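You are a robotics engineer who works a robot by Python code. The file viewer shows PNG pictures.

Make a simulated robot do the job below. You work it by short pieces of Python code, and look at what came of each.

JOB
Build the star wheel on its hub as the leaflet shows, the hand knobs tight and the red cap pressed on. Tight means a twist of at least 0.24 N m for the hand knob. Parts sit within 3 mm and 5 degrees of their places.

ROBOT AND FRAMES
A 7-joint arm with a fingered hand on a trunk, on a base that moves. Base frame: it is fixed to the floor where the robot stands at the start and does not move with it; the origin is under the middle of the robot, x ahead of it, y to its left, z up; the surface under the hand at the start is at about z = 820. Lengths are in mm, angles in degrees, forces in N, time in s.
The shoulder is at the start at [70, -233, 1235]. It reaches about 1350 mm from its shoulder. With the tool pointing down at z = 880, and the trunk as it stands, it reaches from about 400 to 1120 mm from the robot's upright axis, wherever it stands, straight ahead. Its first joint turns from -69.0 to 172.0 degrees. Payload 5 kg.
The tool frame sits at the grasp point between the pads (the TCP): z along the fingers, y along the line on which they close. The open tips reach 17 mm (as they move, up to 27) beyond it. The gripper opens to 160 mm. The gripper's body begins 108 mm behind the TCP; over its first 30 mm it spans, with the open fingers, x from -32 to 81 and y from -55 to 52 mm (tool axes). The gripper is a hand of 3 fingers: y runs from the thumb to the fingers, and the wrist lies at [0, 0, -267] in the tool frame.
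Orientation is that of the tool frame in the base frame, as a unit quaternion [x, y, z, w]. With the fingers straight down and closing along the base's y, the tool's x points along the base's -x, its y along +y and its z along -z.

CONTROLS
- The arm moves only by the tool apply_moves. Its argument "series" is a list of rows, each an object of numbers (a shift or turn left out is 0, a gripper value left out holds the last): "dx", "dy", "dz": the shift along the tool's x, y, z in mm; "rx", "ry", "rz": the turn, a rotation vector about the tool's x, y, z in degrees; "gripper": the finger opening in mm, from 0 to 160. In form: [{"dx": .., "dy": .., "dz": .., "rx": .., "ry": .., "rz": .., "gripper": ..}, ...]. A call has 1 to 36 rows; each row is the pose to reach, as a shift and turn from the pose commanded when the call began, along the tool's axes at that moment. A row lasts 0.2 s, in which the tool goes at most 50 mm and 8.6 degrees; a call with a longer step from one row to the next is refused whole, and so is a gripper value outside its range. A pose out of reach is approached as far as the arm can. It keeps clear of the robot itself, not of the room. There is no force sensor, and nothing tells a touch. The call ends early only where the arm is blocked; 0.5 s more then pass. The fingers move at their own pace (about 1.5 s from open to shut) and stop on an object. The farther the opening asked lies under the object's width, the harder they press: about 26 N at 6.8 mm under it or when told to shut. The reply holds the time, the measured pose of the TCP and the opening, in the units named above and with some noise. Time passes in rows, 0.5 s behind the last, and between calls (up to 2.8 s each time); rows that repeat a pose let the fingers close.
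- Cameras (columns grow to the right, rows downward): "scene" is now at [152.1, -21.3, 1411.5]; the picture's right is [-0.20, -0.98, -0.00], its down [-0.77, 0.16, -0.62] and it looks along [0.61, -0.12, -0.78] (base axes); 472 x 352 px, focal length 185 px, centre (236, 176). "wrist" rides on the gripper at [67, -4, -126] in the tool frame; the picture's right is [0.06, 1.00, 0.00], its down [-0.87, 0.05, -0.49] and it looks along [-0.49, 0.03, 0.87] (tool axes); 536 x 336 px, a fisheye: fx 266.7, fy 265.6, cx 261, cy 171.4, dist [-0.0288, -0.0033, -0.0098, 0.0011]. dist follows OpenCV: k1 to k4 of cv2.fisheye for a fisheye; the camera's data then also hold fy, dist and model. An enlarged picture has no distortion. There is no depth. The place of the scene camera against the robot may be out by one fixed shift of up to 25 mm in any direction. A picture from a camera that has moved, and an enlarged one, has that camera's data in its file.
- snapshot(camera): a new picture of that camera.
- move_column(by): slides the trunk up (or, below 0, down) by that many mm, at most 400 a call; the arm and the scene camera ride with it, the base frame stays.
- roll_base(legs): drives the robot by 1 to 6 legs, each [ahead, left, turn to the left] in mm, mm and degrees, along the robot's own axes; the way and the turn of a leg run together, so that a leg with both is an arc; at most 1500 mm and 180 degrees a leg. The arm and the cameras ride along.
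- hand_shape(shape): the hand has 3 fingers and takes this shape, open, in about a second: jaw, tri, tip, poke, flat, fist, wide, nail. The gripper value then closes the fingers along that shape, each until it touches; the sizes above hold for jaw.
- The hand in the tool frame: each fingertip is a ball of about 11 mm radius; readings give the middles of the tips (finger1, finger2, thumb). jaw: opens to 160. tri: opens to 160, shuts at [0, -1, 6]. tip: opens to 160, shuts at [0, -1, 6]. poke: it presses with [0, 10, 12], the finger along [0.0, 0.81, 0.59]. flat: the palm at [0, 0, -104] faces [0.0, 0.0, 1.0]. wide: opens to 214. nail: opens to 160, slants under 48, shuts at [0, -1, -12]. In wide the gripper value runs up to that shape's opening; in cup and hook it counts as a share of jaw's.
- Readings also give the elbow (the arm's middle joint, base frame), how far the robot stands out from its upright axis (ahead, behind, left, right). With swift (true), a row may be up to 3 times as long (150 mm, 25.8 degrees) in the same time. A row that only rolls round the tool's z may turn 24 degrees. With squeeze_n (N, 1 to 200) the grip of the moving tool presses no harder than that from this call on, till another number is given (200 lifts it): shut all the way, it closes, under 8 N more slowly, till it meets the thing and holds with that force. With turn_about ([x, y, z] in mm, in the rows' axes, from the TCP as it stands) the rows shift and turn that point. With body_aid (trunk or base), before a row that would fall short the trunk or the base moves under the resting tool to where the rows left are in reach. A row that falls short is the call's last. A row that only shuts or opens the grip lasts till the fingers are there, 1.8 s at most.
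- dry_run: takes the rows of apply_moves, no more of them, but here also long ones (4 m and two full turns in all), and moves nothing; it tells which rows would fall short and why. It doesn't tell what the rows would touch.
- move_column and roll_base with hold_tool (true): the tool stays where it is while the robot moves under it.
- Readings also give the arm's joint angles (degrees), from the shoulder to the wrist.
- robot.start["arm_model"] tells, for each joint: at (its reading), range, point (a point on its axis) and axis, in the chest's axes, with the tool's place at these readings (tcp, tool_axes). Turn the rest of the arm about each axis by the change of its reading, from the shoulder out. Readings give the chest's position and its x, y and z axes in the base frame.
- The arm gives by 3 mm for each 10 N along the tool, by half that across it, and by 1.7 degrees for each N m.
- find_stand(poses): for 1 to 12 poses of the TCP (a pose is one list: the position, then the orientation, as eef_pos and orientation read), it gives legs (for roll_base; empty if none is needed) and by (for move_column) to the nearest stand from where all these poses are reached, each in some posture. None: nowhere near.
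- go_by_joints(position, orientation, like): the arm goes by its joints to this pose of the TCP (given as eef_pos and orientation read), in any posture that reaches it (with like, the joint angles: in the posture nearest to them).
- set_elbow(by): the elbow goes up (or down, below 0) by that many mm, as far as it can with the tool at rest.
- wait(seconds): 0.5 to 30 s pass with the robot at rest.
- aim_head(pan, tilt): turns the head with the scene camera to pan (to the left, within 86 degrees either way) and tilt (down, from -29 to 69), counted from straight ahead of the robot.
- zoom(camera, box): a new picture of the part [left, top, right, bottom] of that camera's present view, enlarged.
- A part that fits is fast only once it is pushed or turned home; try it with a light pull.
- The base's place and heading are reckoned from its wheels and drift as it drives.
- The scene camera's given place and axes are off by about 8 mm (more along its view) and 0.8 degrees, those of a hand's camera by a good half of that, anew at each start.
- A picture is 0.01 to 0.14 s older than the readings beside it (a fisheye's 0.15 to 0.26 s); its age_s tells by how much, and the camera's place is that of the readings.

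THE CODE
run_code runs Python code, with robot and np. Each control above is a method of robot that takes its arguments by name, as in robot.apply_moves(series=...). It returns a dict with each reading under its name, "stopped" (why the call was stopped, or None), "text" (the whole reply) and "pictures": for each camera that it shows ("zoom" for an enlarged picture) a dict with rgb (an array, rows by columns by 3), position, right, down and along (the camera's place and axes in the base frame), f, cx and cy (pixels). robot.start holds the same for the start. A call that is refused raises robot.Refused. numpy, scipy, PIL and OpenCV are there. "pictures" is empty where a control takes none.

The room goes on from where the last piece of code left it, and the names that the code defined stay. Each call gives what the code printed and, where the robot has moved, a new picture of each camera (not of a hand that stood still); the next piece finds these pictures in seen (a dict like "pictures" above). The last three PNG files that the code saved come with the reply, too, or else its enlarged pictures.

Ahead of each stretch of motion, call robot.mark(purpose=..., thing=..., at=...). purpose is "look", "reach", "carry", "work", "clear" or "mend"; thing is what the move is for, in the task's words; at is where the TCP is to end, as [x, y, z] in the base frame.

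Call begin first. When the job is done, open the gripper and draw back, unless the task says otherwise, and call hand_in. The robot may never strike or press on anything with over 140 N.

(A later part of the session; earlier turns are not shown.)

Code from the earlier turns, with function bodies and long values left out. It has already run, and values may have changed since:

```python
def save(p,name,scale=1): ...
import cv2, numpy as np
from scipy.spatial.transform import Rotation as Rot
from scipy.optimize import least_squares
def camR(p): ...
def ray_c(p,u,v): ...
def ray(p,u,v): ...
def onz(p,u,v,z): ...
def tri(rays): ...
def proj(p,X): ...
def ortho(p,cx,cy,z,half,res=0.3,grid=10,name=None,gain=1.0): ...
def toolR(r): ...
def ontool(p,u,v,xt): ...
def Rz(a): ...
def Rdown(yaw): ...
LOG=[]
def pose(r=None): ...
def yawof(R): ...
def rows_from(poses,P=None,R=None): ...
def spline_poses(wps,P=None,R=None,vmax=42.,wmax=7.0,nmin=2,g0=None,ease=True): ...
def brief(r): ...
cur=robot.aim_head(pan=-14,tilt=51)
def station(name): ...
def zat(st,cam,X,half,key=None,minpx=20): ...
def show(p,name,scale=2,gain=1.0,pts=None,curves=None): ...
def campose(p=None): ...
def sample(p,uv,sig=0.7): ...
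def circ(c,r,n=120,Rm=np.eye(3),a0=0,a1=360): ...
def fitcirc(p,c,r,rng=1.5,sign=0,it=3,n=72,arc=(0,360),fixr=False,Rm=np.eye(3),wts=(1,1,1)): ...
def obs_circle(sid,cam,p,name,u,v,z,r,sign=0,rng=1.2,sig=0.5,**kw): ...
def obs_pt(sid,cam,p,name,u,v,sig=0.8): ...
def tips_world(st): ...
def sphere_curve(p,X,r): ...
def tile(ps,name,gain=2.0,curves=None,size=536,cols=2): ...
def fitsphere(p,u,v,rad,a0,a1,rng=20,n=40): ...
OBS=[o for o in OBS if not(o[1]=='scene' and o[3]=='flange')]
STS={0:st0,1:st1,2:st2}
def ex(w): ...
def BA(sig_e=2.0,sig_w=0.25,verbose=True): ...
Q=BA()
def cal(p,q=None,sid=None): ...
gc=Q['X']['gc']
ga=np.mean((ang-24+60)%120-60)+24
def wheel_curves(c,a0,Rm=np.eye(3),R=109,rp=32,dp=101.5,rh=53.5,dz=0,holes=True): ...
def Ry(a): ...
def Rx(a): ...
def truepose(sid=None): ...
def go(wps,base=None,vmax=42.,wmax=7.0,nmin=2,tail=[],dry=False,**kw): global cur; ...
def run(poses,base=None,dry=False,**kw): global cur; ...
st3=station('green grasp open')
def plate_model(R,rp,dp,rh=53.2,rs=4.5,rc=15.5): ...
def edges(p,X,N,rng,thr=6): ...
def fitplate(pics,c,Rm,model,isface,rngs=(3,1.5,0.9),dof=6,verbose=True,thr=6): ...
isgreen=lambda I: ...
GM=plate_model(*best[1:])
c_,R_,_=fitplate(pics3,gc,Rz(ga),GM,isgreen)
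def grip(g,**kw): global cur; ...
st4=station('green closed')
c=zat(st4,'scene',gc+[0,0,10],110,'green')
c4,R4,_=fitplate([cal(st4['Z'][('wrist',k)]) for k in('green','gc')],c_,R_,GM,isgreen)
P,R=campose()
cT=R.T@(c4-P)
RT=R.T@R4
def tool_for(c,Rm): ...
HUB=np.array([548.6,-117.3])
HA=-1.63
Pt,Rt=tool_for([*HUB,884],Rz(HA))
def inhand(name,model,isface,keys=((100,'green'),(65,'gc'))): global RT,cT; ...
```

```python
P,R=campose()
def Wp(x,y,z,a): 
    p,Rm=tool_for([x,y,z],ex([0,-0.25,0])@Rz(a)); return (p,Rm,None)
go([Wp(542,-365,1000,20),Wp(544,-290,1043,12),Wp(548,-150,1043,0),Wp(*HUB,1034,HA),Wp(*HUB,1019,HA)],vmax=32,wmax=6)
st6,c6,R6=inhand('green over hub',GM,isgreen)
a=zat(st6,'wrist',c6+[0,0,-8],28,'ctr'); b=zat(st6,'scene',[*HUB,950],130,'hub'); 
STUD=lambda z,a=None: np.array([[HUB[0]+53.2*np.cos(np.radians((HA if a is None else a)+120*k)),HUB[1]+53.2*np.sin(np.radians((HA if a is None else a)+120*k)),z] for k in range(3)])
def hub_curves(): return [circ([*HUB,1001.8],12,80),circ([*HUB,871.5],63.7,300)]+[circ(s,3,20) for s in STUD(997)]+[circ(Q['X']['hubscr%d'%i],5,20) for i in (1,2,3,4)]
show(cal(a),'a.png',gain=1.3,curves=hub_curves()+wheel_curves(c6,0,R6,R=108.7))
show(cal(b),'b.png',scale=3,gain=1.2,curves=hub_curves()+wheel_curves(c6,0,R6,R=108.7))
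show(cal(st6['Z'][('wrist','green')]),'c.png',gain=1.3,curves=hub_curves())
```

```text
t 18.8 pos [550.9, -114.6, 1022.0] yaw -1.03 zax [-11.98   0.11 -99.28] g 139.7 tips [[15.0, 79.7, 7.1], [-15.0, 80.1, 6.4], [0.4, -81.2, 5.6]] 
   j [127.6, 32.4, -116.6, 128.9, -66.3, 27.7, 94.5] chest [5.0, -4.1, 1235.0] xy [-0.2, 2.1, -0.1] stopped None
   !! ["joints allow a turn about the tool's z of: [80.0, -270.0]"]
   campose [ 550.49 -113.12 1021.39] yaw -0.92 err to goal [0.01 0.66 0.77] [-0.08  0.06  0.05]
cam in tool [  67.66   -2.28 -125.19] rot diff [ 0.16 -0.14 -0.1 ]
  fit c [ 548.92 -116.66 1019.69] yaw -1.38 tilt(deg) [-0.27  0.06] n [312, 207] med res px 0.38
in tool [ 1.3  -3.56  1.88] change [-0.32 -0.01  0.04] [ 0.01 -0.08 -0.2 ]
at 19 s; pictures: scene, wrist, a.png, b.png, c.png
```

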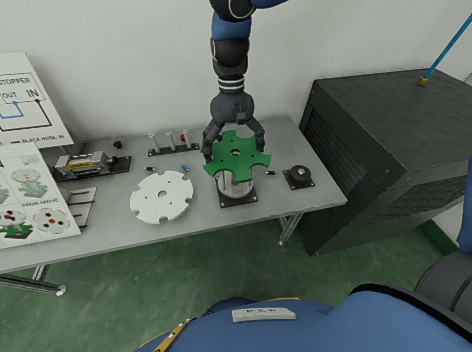

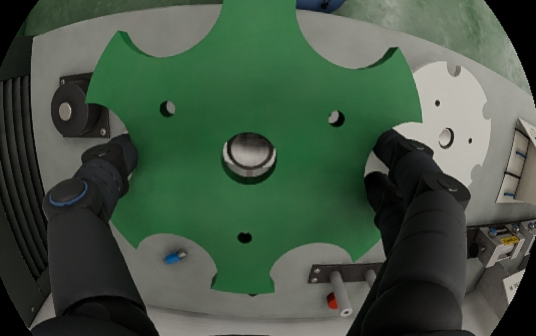

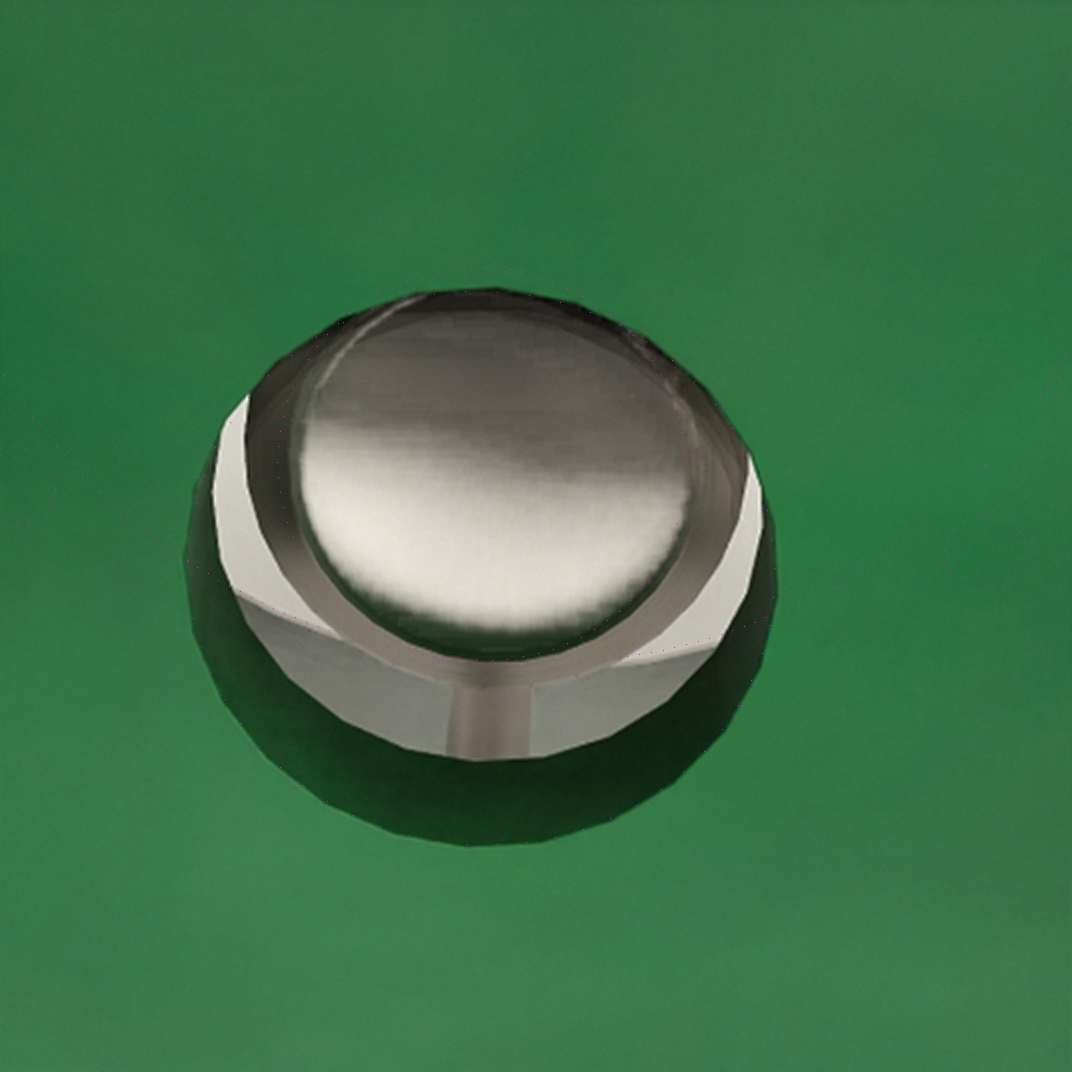

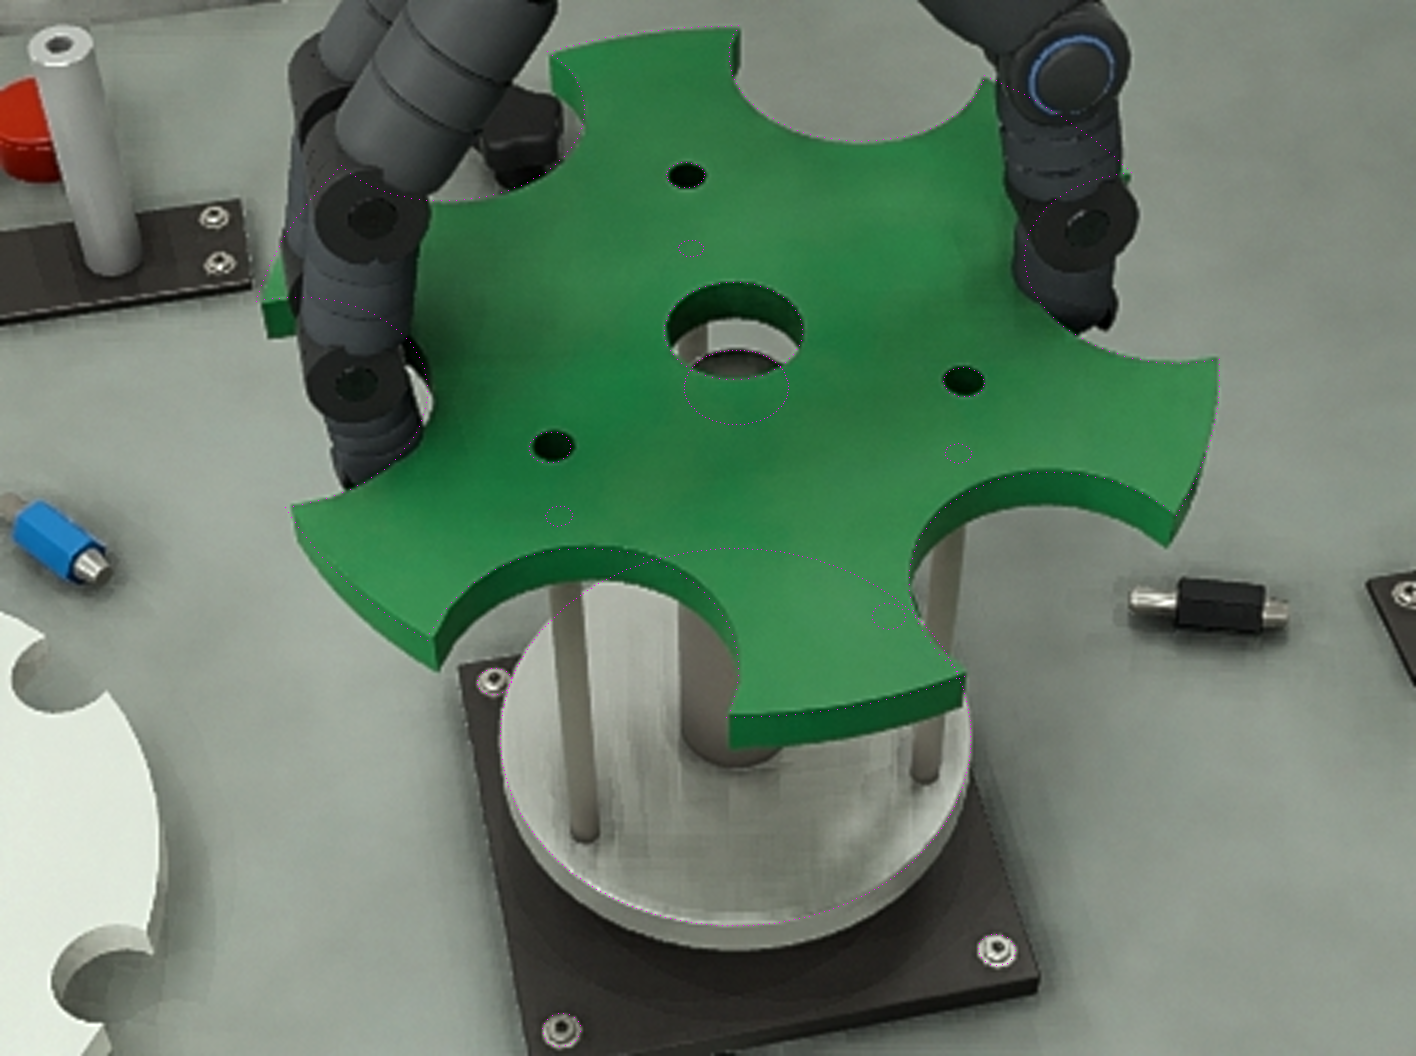

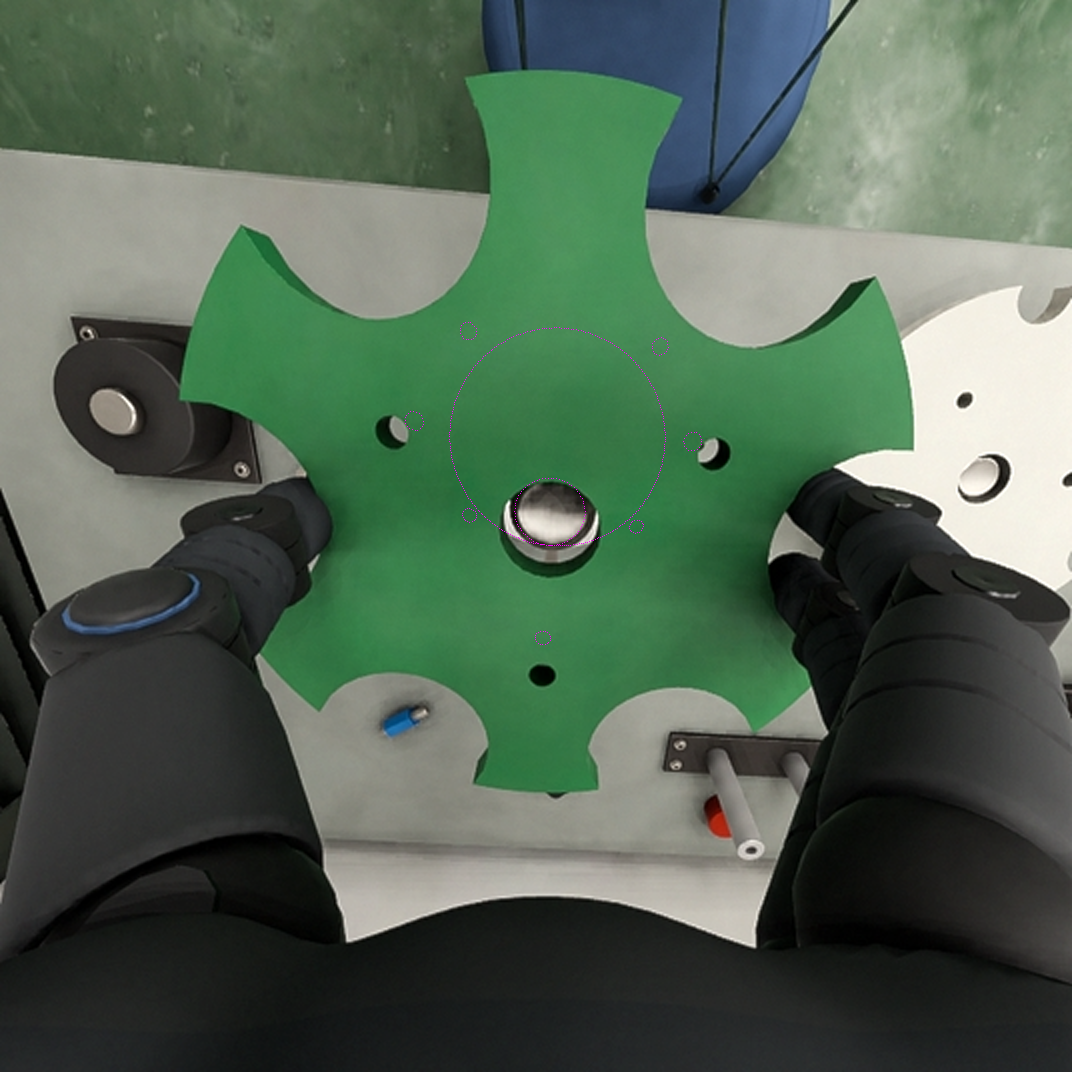

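```python
a=cal(st6['Z'][('wrist','ctr')]); b=cal(st6['Z'][('scene','hub')])
for u,v in [(290,460),(700,470),(495,660),(350,595),(640,595)]: print(onz(a,u/2,v/2,1001.8)-[*HUB,0])
print('shaft',fitcirc(a,[548.6,-116.7,1001.8],12,0.9,1,arc=(-45,45),fixr=True))
E=np.array([onz(a,u/2,v/2,1001.8)[:2] for u,v in [(290,460),(700,470),(495,660),(400,635),(600,632),(305,530),(683,540)]])
s=least_squares(lambda q:np.linalg.norm(E-q[:2],axis=1)-q[2],[548,-117,12]); print('shaft top',s.x,s.fun,'wheel',c6)
fitplate([b],c6,R6,GM,isgreen);fitplate([b],c6,R6,GM,isgreen,dof=3);
for i in (1,2,4): print(i,fitcirc(b,Q['X']['hubscr%d'%i],5,1.2,-1)[0]-Q['X']['hubscr%d'%i])
w=cal(st6['Z'][('wrist','green')])
for n,u,v in [('wh3',964,400),('scr4',680,745),('scr3',676,765),('sp1',750,849)]: print(n,onz(w,u/2,v/2,Q['X'][n][2])-Q['X'][n])
```

```text
[  -0.17  -11.27 1001.8 ]
[  -0.57   12.81 1001.8 ]
[  11.93    1.11 1001.8 ]
[   8.12   -7.68 1001.8 ]
[   7.39    9.66 1001.8 ]
shaft (array([ 548.67, -116.51, 1001.8 ]), 12, np.float64(0.01544598964761601))
shaft top [ 548.46 -116.53   12.  ] [ 0.04  0.04  0.07 -0.01 -0.02 -0.06 -0.06] wheel [ 548.92 -116.66 1019.69]
  fit c [ 551.65 -117.66 1017.  ] yaw -1.27 tilt(deg) [-0.15  0.01] n [296] med res px 0.31
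  fit c [ 549.06 -117.09 1019.69] yaw -1.24 tilt(deg) [-0.27  0.06] n [293] med res px 0.70
1 [-0.55 -0.05  0.  ]
2 [-0.41  0.02  0.  ]
4 [-0.6   0.11  0.  ]
wh3 [0.42 0.8  0.  ]
scr4 [1.81 0.78 0.  ]
scr3 [1.51 0.86 0.  ]
sp1 [0.71 0.13 0.  ]
at 19 s; pictures: none, as the robot has not moved
```

```python
P,R=campose(); R2=Rz(-0.3)@R; d=np.array([-0.35,0.1,0])
run([(P+d+[0,0,-z],R2,None) for z in (2,5,8,10.5,13,15.5,18,21,24)],(P,R))
st7,c7,R7=inhand('green on studs',GM,isgreen)
b=zat(st7,'scene',[*HUB,950],130,'hub'); show(cal(b),'b.png',scale=2,gain=1.2); show(st7['Z'][('wrist','gc')],'a.png',gain=1.3)
```

```text
t 20.8 pos [551.6, -115.0, 997.1] yaw -1.37 zax [-11.98   0.14 -99.28] g 139.5 tips [[15.0, 79.7, 7.1], [-15.0, 80.1, 6.4], [0.4, -81.2, 5.6]] 
   j [125.7, 32.2, -117.7, 129.1, -65.3, 25.3, 95.2] chest [4.7, -4.0, 1234.5] xy [-0.2, 2.1, -0.1] stopped None
   !! ["joints allow a turn about the tool's z of: [70.0, -270.0]"]
   campose [ 550.57 -114.21  997.76] yaw -1.40 err to goal [ 0.43 -1.19  0.37] [ 0.11  0.15 -0.18]
cam in tool [  68.09   -3.15 -126.55] rot diff [0.02 0.01 0.03]
  fit c [ 549.09 -118.09  996.08] yaw -1.74 tilt(deg) [-0.01 -0.04] n [302, 206] med res px 0.51
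in tool [ 1.17 -3.92  1.84] change [-0.13 -0.36 -0.03] [ 0.02  0.11 -0.12]
at 21 s; pictures: scene, wrist, b.png, a.png
```

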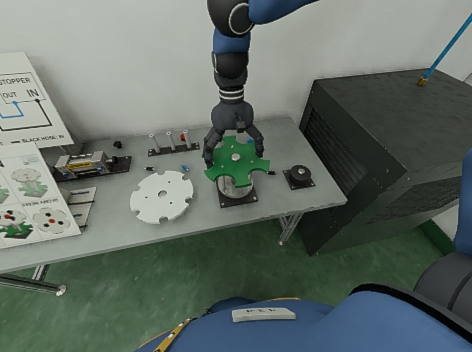

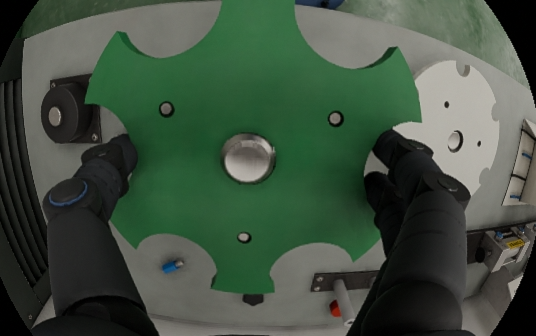

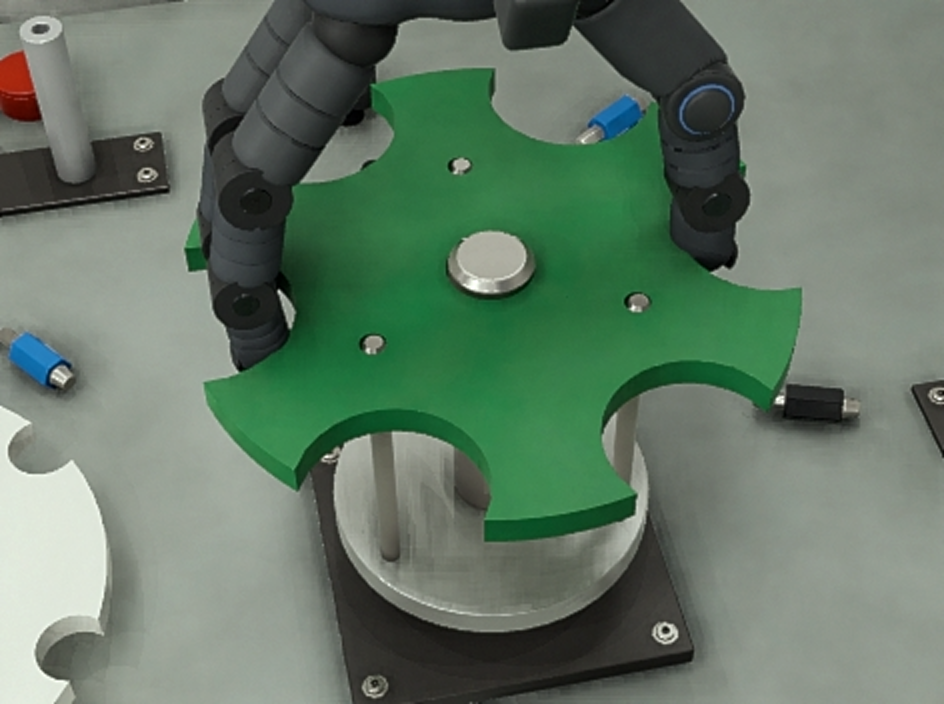

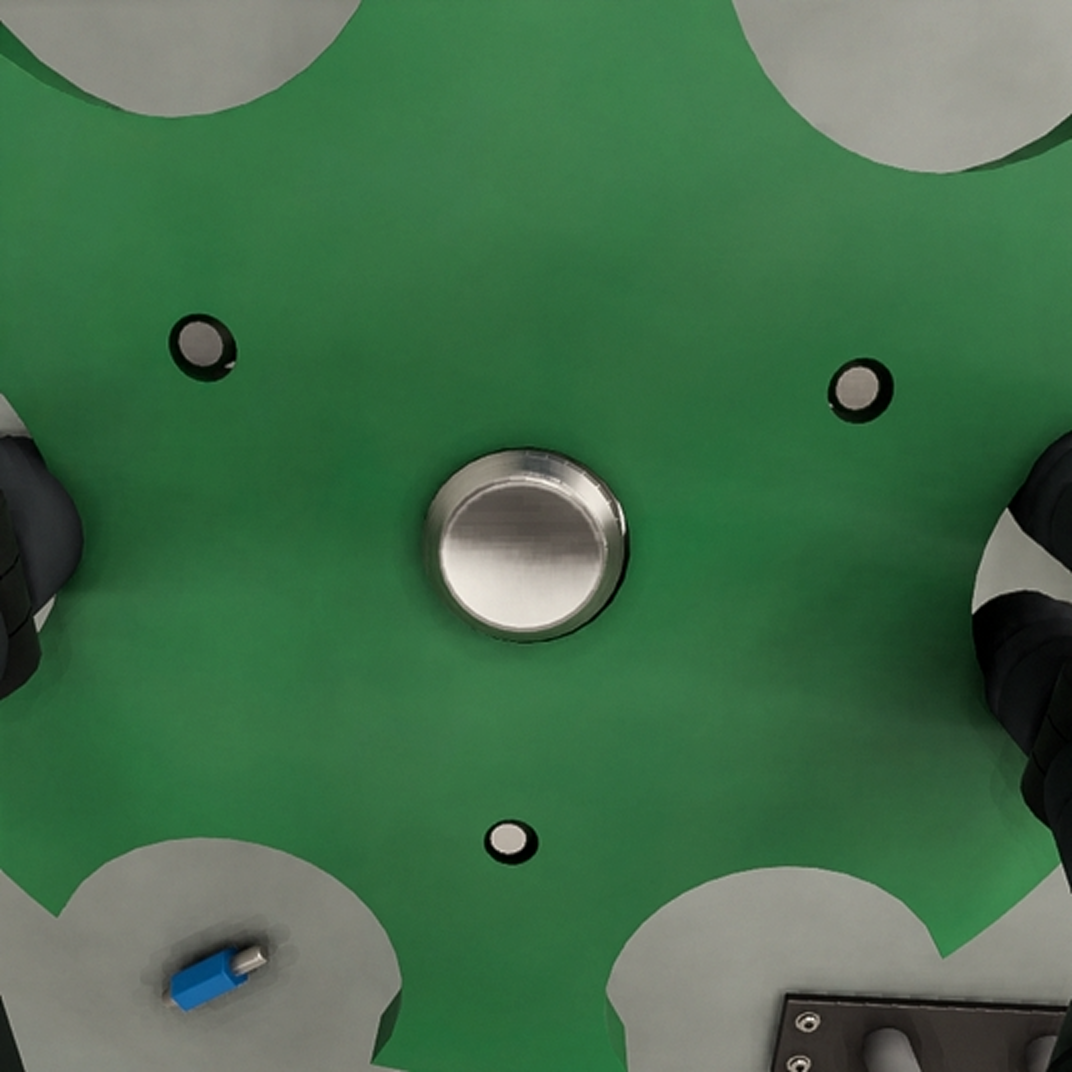

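```python
P,R=campose()
run([(P+[0,-0.2,-z],R,None) for z in (5,14,26,39,52,64,75,84,90,94)],(P,R))
st8,c8,R8=inhand('green low',GM,isgreen)
b=zat(st8,'scene',[*HUB,950],130,'hub'); show(cal(b),'b.png',scale=2,gain=1.2); 
a=zat(st8,'scene',[*HUB,1000],50,'top'); show(cal(a),'a.png',scale=2,gain=1.5,curves=[circ([*HUB,1001.8],12,80)]); 
```

```text
t 23.3 pos [550.6, -115.4, 901.8] yaw -1.26 zax [-11.98   0.13 -99.28] g 139.3 tips [[14.5, 77.9, 7.3], [-15.0, 80.1, 6.4], [0.4, -81.2, 5.6]] 
   j [117.8, 30.8, -121.5, 128.9, -62.4, 15.2, 95.1] chest [5.2, -3.2, 1235.2] xy [-0.2, 2.1, -0.1] stopped None
   !! ["joints allow a turn about the tool's z of: [80.0, -270.0]"]
   campose [ 550.17 -114.47  902.88] yaw -1.35 err to goal [-0.4  -0.06 -0.89] [-0.05 -0.13  0.05]
cam in tool [  67.84   -2.82 -126.88] rot diff [ 0.06 -0.12  0.1 ]
  fit c [ 548.65 -118.27  901.01] yaw -1.50 tilt(deg) [-0.44  0.07] n [203, 107] med res px 0.38
in tool [ 1.2  -3.83  2.03] change [0.02 0.08 0.19] [ 0.07 -0.3  -0.18]
at 23 s; pictures: scene, wrist, b.png, a.png
```

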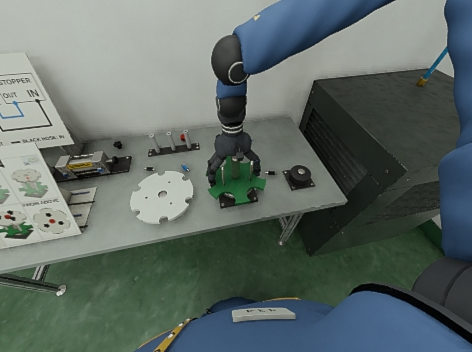

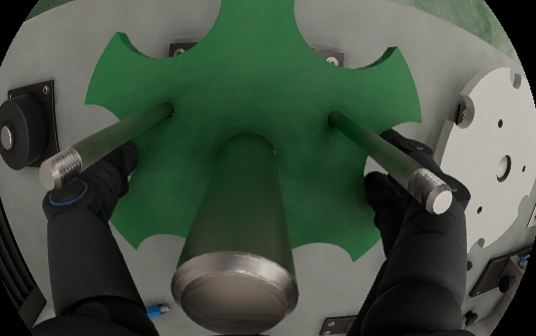

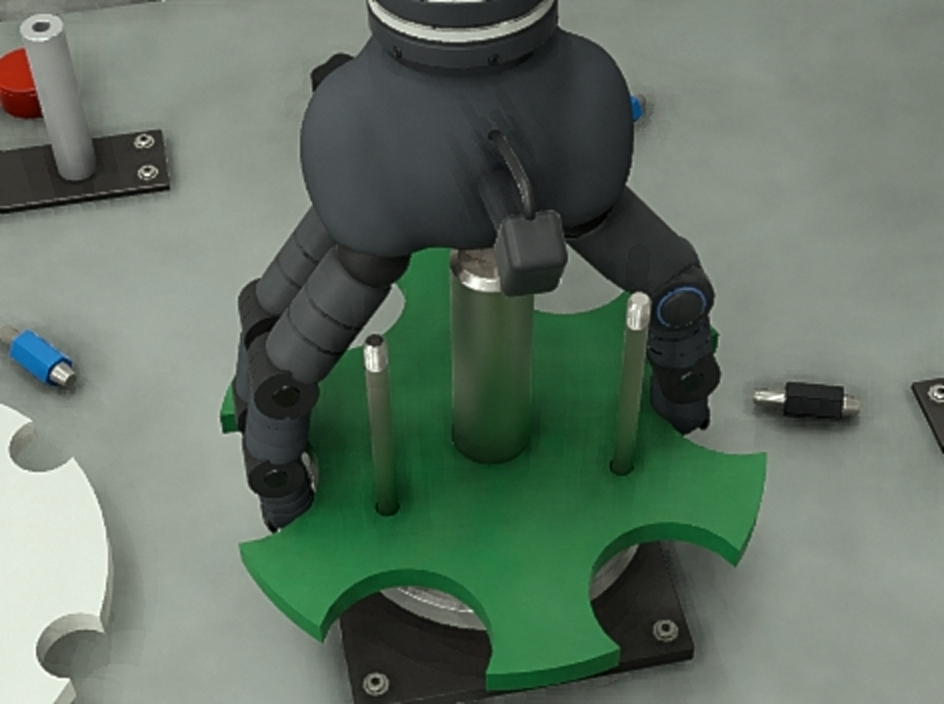

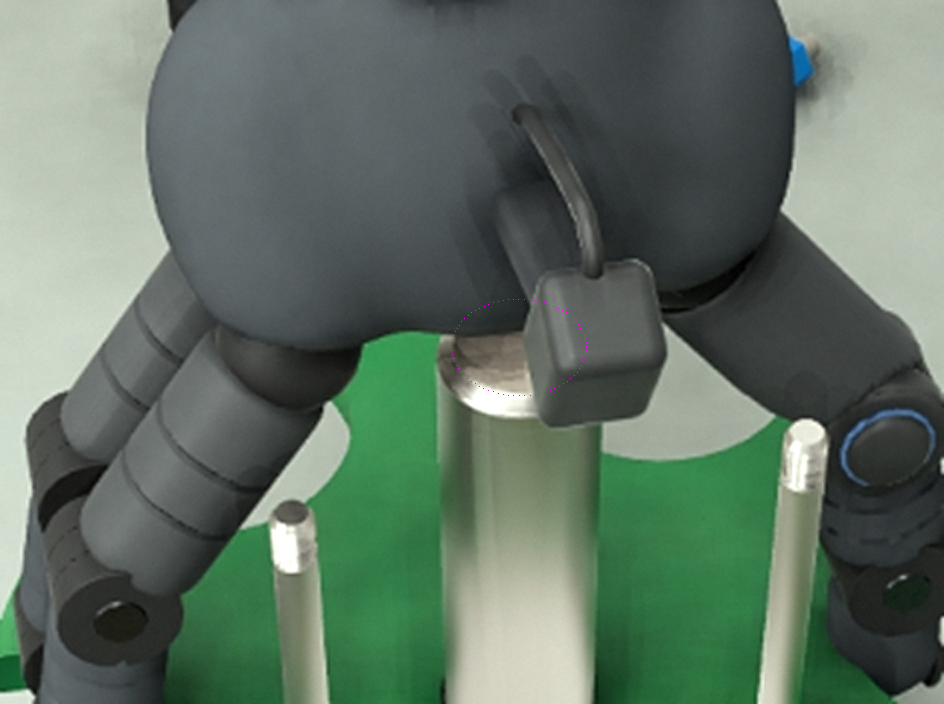

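```python
P,R=campose()
robot.mark(purpose='clear',thing='green star wheel',at=[551,-114,1035])
run([(P+[0,0,-1.5],R,None),(P+[0,0,-1.5],R,152),(P+[0,0,6],R,152),(P+[0,0,30],R,152),(P+[0,0,68],R,152),(P+[0,0,106],R,152),(P+[0,0,130],R,152),(P+[0,0,138],R,152)],(P,R))
st9=station('green placed')
pics=[cal(zat(st9,'wrist',[*HUB,882],120,'green'))]
b=cal(zat(st9,'scene',[*HUB,920],130,'hub'))
fitplate([b],[*HUB,881.5],Rz(HA),GM,isgreen); fitplate(pics,[*HUB,881.5],Rz(HA),GM,isgreen)
show(b,'b.png',scale=2,gain=1.2,curves=wheel_curves([*HUB,881.5],HA,R=108.5))
show(pics[0],'a.png',scale=2,gain=1.2,curves=wheel_curves([*HUB,881.5],HA,R=108.5)+hub_curves())
```

```text
t 26.0 pos [550.5, -113.6, 1041.5] yaw -1.38 zax [-11.98   0.34 -99.28] g 151.9 tips [[14.6, 86.5, 6.8], [-15.5, 85.9, 5.4], [-0.6, -88.1, 5.7]] 
   j [129.2, 32.7, -116.0, 128.5, -66.8, 29.8, 94.6] chest [4.8, -3.3, 1235.7] xy [-0.2, 2.1, -0.1] stopped None
   !! ["joints allow a turn about the tool's z of: [80.0, -270.0]"]
   campose [ 551.5  -113.21 1043.09] yaw -1.44 err to goal [1.33 1.25 2.21] [ 0.06 -0.01 -0.09]
cam in tool [  66.5    -3.25 -127.55] rot diff [ 0.11 -0.13  0.08]
  fit c [ 551.62 -117.82  880.2 ] yaw -1.99 tilt(deg) [0.01 0.09] n [287] med res px 0.28
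  fit c [ 550.15 -117.61  884.7 ] yaw -2.15 tilt(deg) [-0.21  0.16] n [283] med res px 0.33
at 26 s; pictures: scene, wrist, b.png, a.png
```

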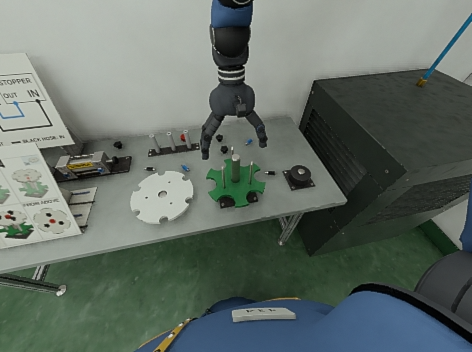

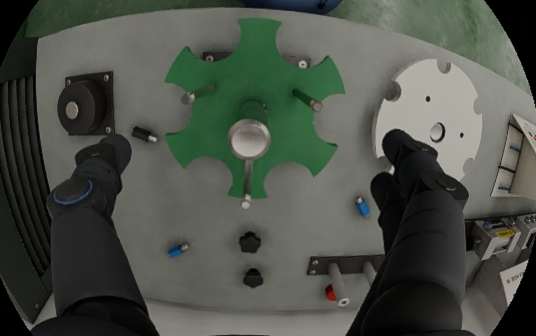

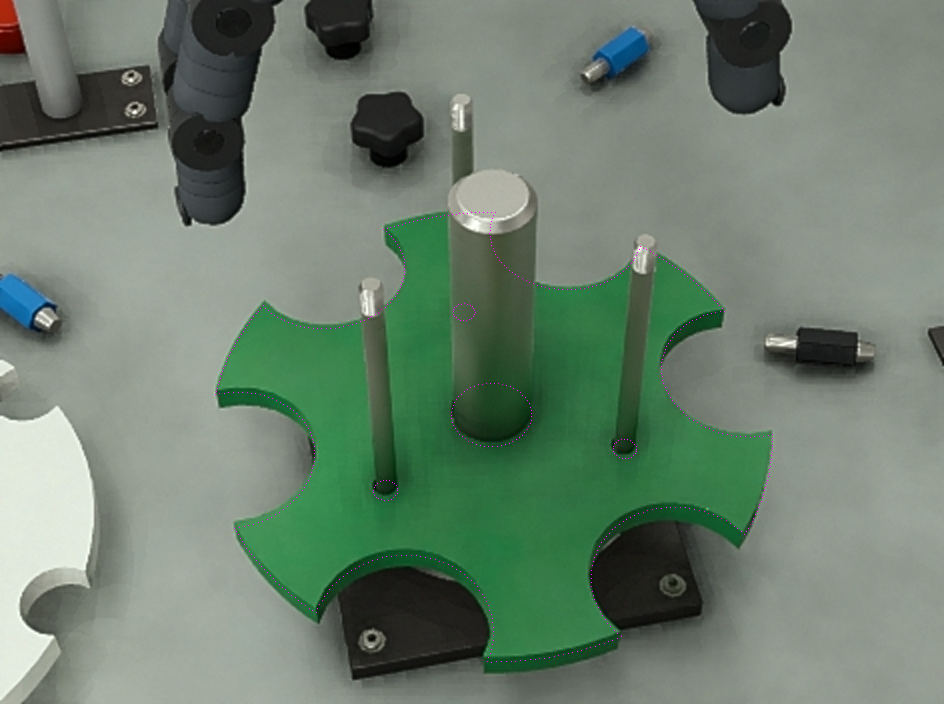

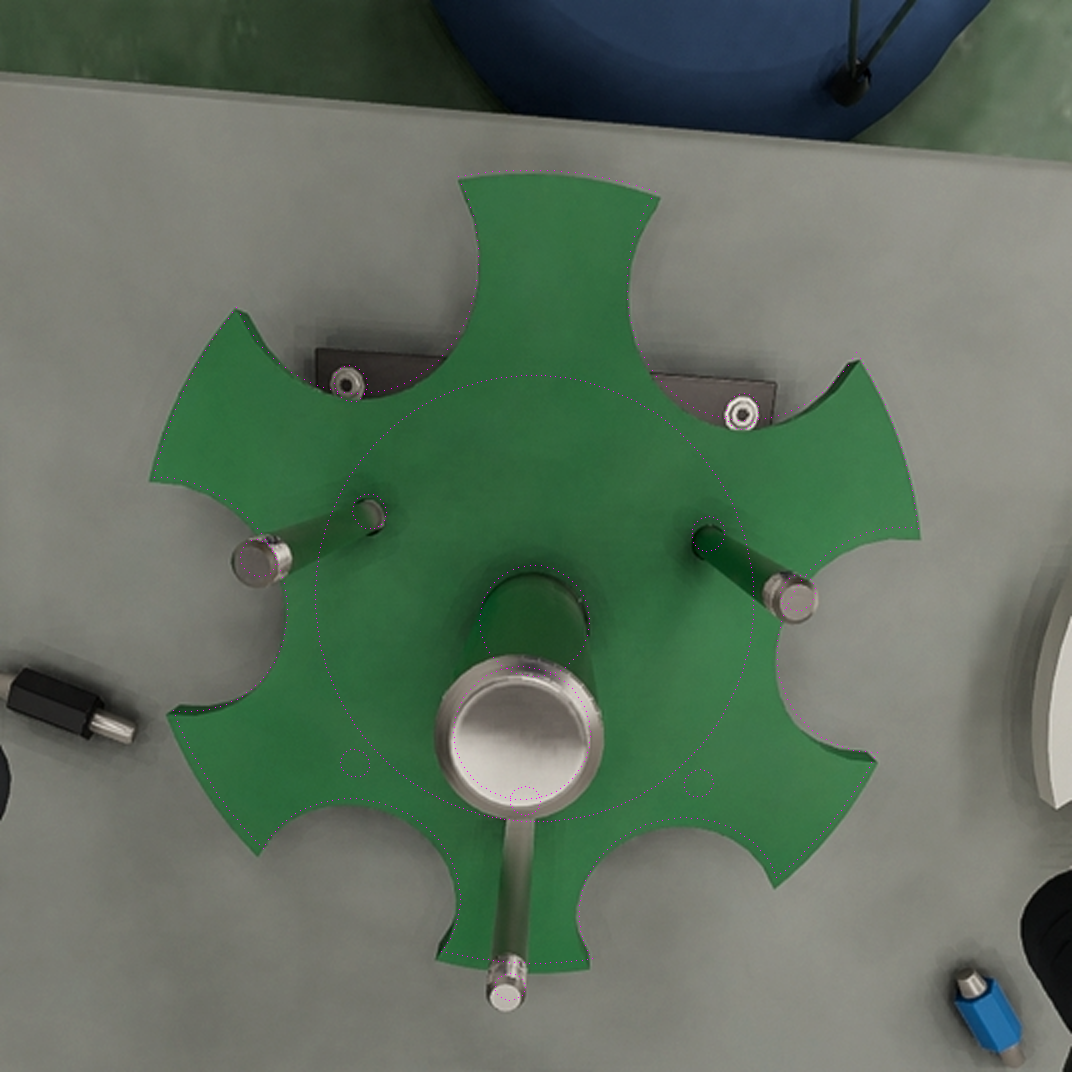

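```python
def auto_obs(sid,st,cam,p,items):
    pc=cal(p)
    for name,r,sign,rng,kw in items:
        X=Q['X'][name]
        c,rr,res=fitcirc(pc,X,r,rng,sign,**kw); uv=proj(pc,c)[0]
        okk=res<0.15 and abs(rr-r)<0.5
        print(sid,cam,name,c-X,'r %.2f res %.2f'%(rr,res),okk)
        if okk: OBS.append((sid,cam,p,name,uv[0],uv[1],0.5))
STS[9]=st9
h=zat(st9,'wrist',[*HUB,985],62,'tops'); sp=zat(st9,'wrist',[828,30,870],70,'sp'); wh=zat(st9,'wrist',Q['X']['wc'],70,'white'); kn=zat(st9,'wrist',[815,-105,835],60,'knobs')
auto_obs(9,st9,'wrist',h,[('studL',3,-1,0.8,{}),('studB',3,-1,0.8,{}),('studR',3,-1,0.8,{}),('shaft',12,-1,0.8,{})])
auto_obs(9,st9,'wrist',st9['Z'][('wrist','green')],[('hubscr1',5,-1,1.5,{}),('hubscr4',5,-1,1.5,{})])
auto_obs(9,st9,'wrist',wh,[('wh2',4.5,1,2.5,{}),('wh3',4.5,1,2.5,{}),('wc',15.5,1,2.5,{})])
auto_obs(9,st9,'wrist',sp,[('scr3',5,-1,2.5,{}),('scr4',5,-1,2.5,{}),('sp1',4.5,1,2.5,{})])
auto_obs(9,st9,'scene',st9['Z'][('scene','hub')],[('hubscr1',5,-1,1.5,{}),('hubscr4',5,-1,1.5,{}),('scr3',5,-1,1.5,{}),('scr4',5,-1,1.5,{})])
ssp=zat(st9,'scene',[835,105,865],90,'sp')
auto_obs(9,st9,'scene',ssp,[('sp1',4.5,1,2,{}),('sp2',4.5,1,2,{}),('sp3',4.5,1,2,{}),('scr1',5,-1,1.5,{}),('scr2',5,-1,1.5,{})])
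show(cal(h),'a.png',gain=1.2,curves=hub_curves()); show(cal(sp),'b.png',gain=1.3); show(cal(ssp),'c.png',scale=3,gain=1.2,curves=[circ([*Q['X'][k][:2],z],10,60) for k in('sp1','sp2','sp3') for z in (915.5,825)])
```

```text
9 wrist studL [-0.65 -0.27  0.  ] r 2.69 res 0.17 False
9 wrist studB [-0.69 -0.03  0.  ] r 3.21 res 0.26 False
9 wrist studR [-0.39  0.37  0.  ] r 3.28 res 0.23 False
9 wrist shaft [ 1.51 -0.72  0.  ] r 12.20 res 0.08 True
9 wrist hubscr1 [ 0.98 -0.22  0.  ] r 5.11 res 0.08 True
9 wrist hubscr4 [ 0.55 -0.99  0.  ] r 5.09 res 0.07 True
9 wrist wh2 [2.42 1.39 0.  ] r 4.53 res 0.02 True
9 wrist wh3 [1.72 1.03 0.  ] r 4.55 res 0.02 True
9 wrist wc [2.38 0.89 0.  ] r 15.47 res 0.05 True
9 wrist scr3 [ 3.26 -1.13  0.  ] r 5.10 res 0.07 True
9 wrist scr4 [ 3.18 -1.02  0.  ] r 5.09 res 0.07 True
9 wrist sp1 [0.88 0.6  0.  ] r 5.76 res 0.37 False
9 scene hubscr1 [-0.6  -0.26  0.  ] r 5.11 res 0.08 True
9 scene hubscr4 [-0.48 -0.15  0.  ] r 5.22 res 0.09 True
9 scene scr3 [-0.04 -0.55  0.  ] r 5.16 res 0.18 False
9 scene scr4 [-0.67 -0.32  0.  ] r 5.30 res 0.12 True
9 scene sp1 [-0.09 -0.4   0.  ] r 4.21 res 0.06 True
9 scene sp2 [ 0.34 -0.35  0.  ] r 4.19 res 0.06 True
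9 scene sp3 [-0.36 -0.66  0.  ] r 4.24 res 0.06 True
9 scene scr1 [-0.8 -0.9  0. ] r 5.16 res 0.10 True
9 scene scr2 [-0.56 -0.68  0.  ] r 5.16 res 0.09 True
at 26 s; pictures: a.png, b.png, c.png
```

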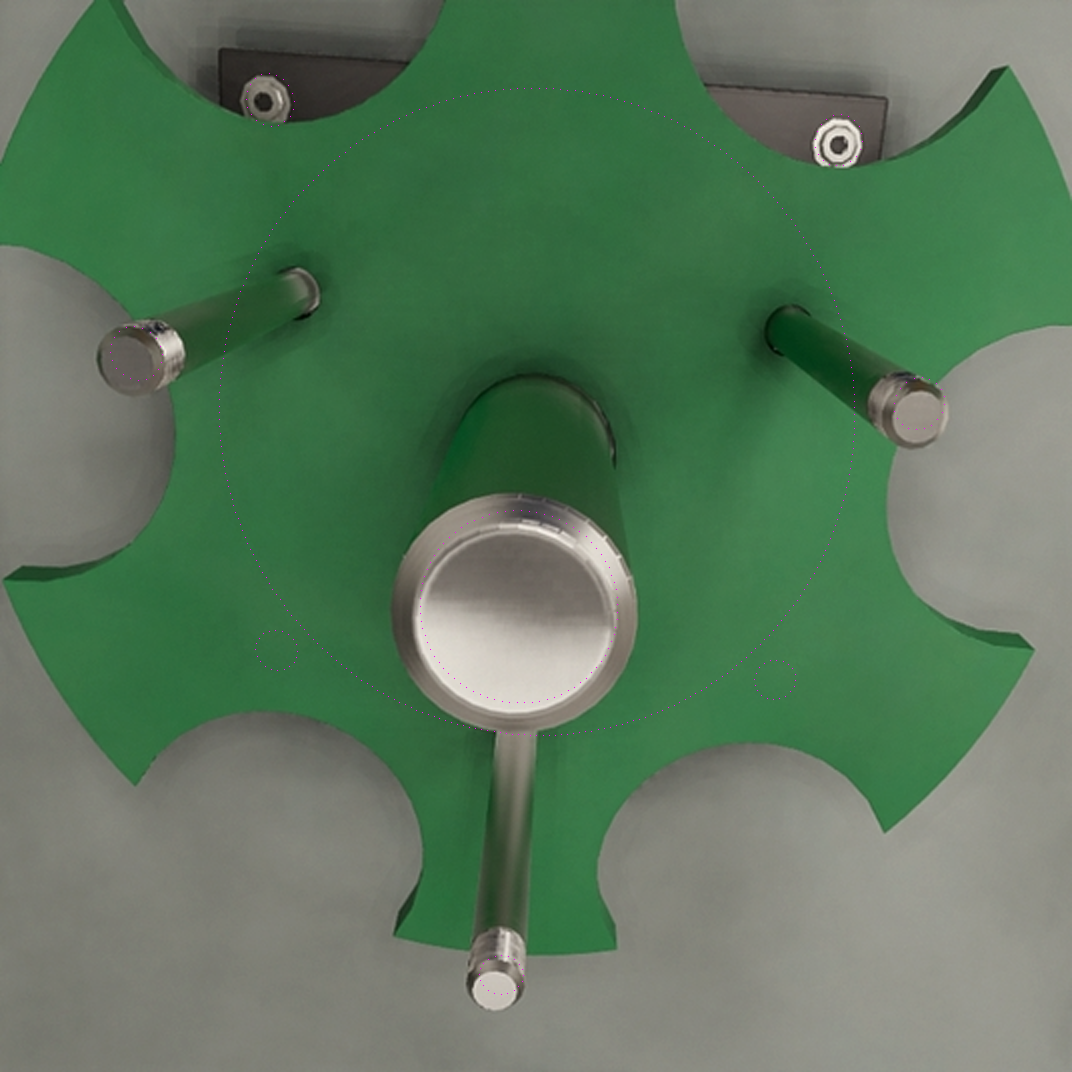

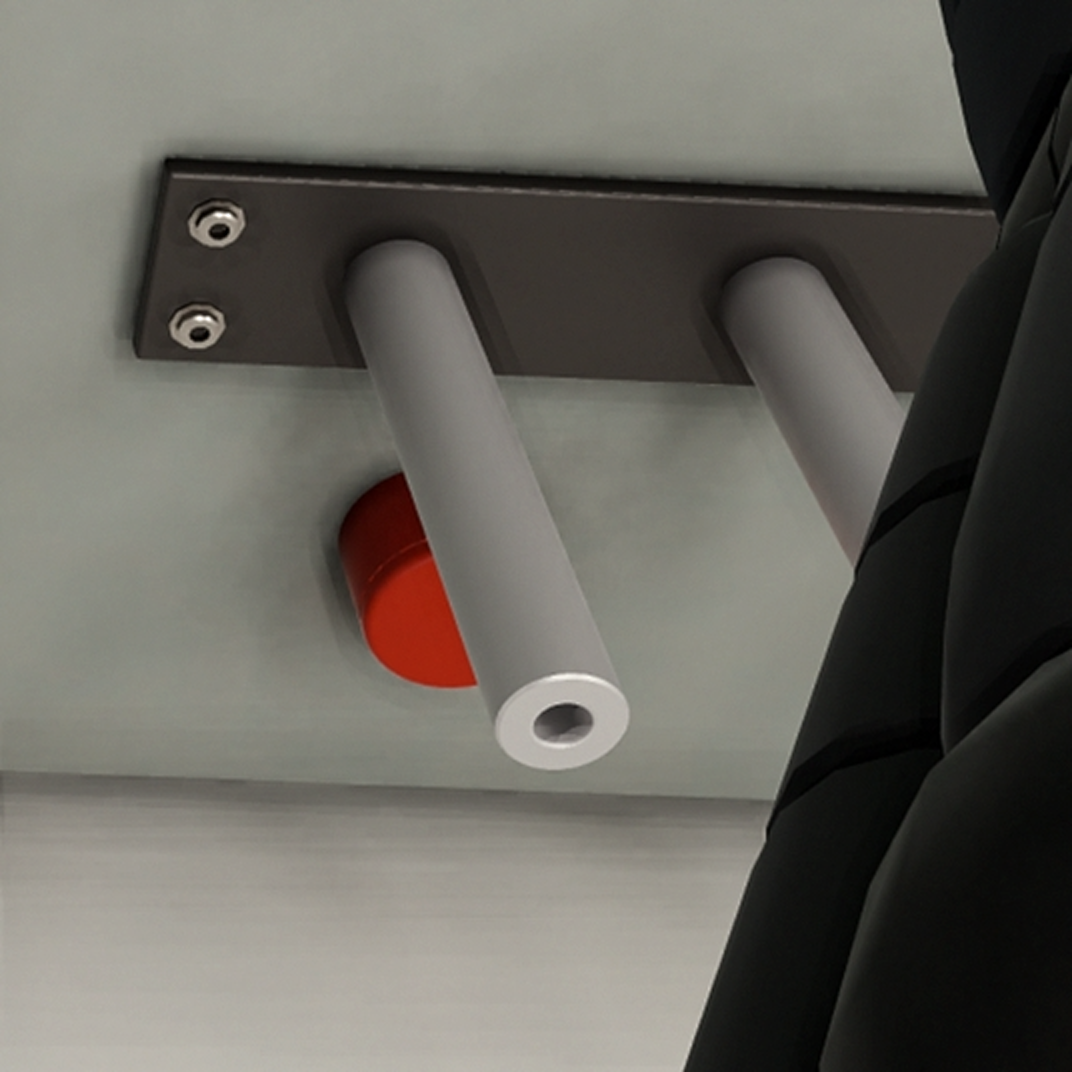

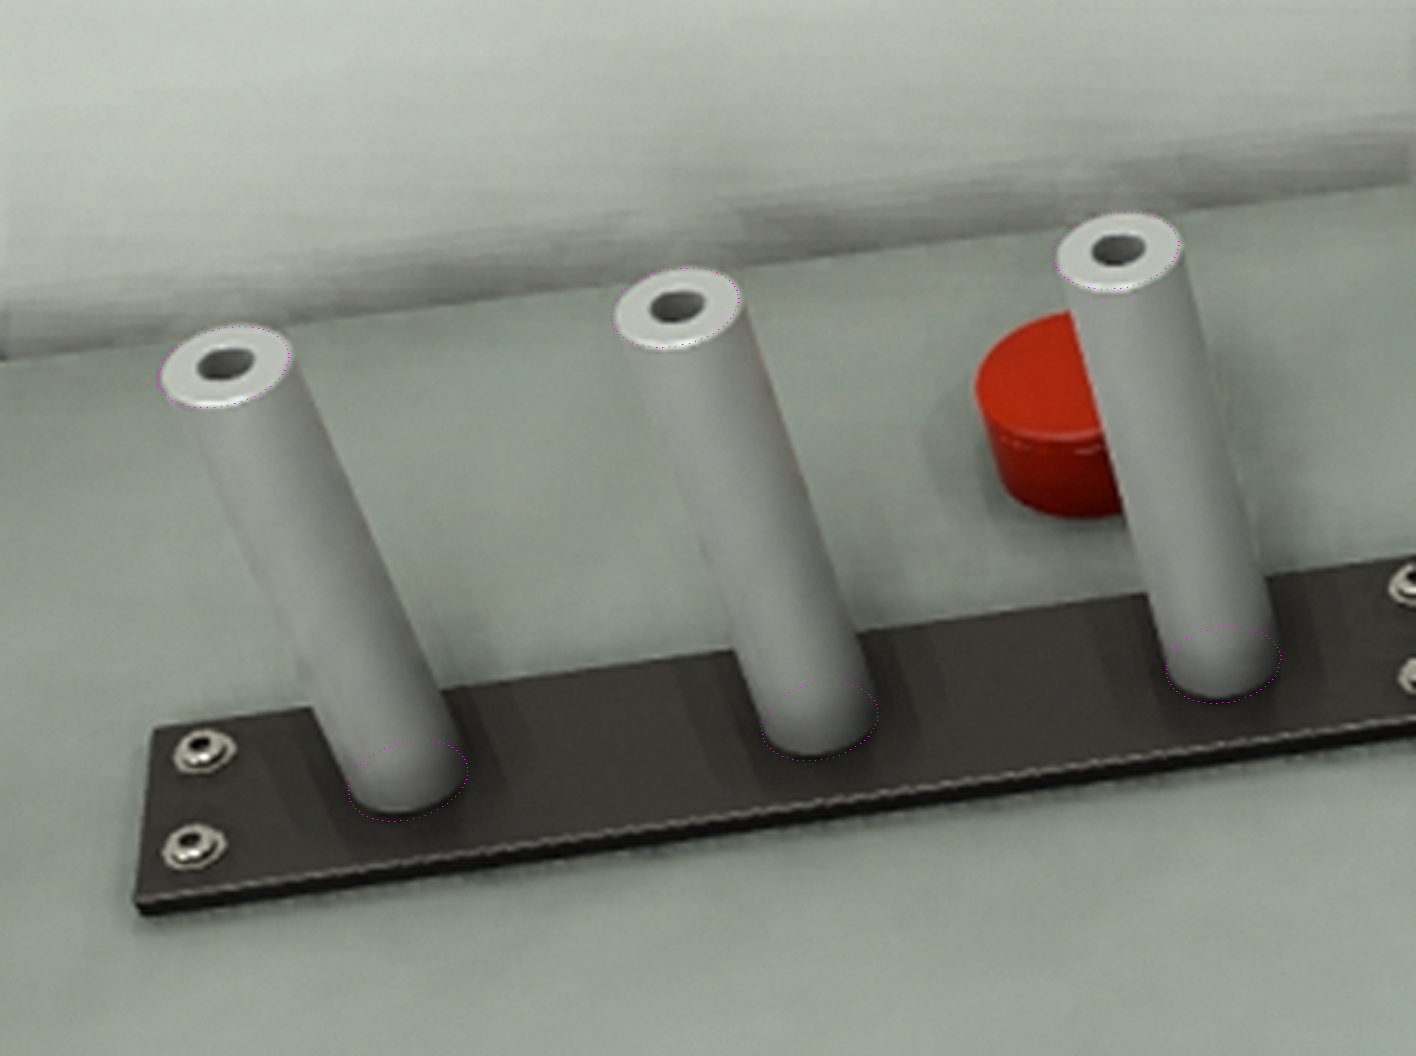

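```python
for n,u,v in [('studR',128,360),('studL',918,416),('studB',494,990)]: obs_pt(9,'wrist',h,n,u,v,0.6)
obs_pt(9,'wrist',sp,'sp1',563,721.5,0.6)
for n,u,v in [('studR',645,241),('studL',371,285),('studB',462,101),('shaft',493,194)]: obs_pt(9,'scene',st9['Z'][('scene','hub')],n,u,v,0.7)
STS[3]=st3
auto_obs(3,st3,'wrist',st3['Z'][('wrist','gc')],[(k,4.5,1,2,dict(wts=(-1,2,-1))) for k in('gh1','gh2','gh3')]+[('gc',15.5,1,2,dict(wts=(-1,2,-1)))])
auto_obs(3,st3,'scene',st3['Z'][('scene','green')],[(k,4.5,1,2,{}) for k in('gh2','gh3')])
for k,u,v in [('wh3',None,None)]: pass
Q=BA(1.0,0.12)
```

```text
3 wrist gh1 [1.53 1.06 0.  ] r 4.60 res 0.02 True
3 wrist gh2 [0.74 0.52 0.  ] r 4.63 res 0.01 True
3 wrist gh3 [0.67 1.27 0.  ] r 4.60 res 0.02 True
3 wrist gc [0.96 0.95 0.  ] r 15.61 res 0.03 True
3 scene gh2 [ 0.13 -0.21  0.  ] r 4.53 res 0.04 True
3 scene gh3 [ 0.21 -0.11  0.  ] r 4.54 res 0.04 True
cost 26.012275894758055 n 196
tw [ 0.35  2.32 -3.97] +- [0.51 0.53 0.49]
ww [0.36 0.17 0.05] +- [0.14 0.12 0.11]
ts [-1.59  7.39 -7.42] +- [3.46 4.87 5.33]
ws [-0.09  0.08 -0.3 ] +- [0.15 0.11 0.11]
sh [13.96  3.2  -0.01] +- [1.82 3.4  7.07]
st 0 [ 0.24  0.26 -0.21  0.03  0.02  0.04  0.11  0.01 -0.1  -0.01 -0.    0.  ]
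st 1 [ 0.59 -0.04  0.93 -0.01  0.04  0.04 -0.04 -0.01  0.13  0.    0.   -0.01]
st 2 [-0.27 -0.64  0.97  0.02 -0.02 -0.37 -0.03 -0.03  0.02 -0.01  0.   -0.01]
st 3 [-0.17 -0.09 -0.33 -0.01  0.02  0.03 -0.04 -0.01 -0.03  0.    0.01 -0.  ]
st 9 [-0.44  0.46 -1.54  0.02 -0.03  0.11  0.01  0.04 -0.02  0.01 -0.01  0.01]
gc [ 541.88 -377.49  872.52]
gh1 [ 590.3  -355.55  872.56]
gh2 [ 536.67 -430.23  872.52]
gh3 [ 498.8  -346.59  872.48]
hubscr1 [491.24 -55.6  832.35]
hubscr2 [611.18 -59.06 832.35]
hubscr3 [ 607.57 -178.97  832.35]
hubscr4 [ 487.72 -175.44  832.35]
scr1 [845.62 208.72 828.43]
scr2 [821.6  209.34 828.43]
scr3 [839.49  -1.02 828.43]
scr4 [815.48  -0.33 828.42]
shaft [ 548.54 -117.28 1002.97]
sp1 [828.19  34.37 917.06]
sp2 [830.09 104.26 917.17]
sp3 [831.74 173.98 917.76]
studB [ 602.1  -118.98  998.09]
studL [523.79 -70.73 998.1 ]
studR [ 521.02 -162.49  998.11]
wc [556.79 142.17 873.81]
wh1 [603.81 117.53 873.82]
wh2 [554.65 194.99 873.83]
wh3 [512.12 113.81 873.82]
at 26 s; pictures: none, as the robot has not moved
```

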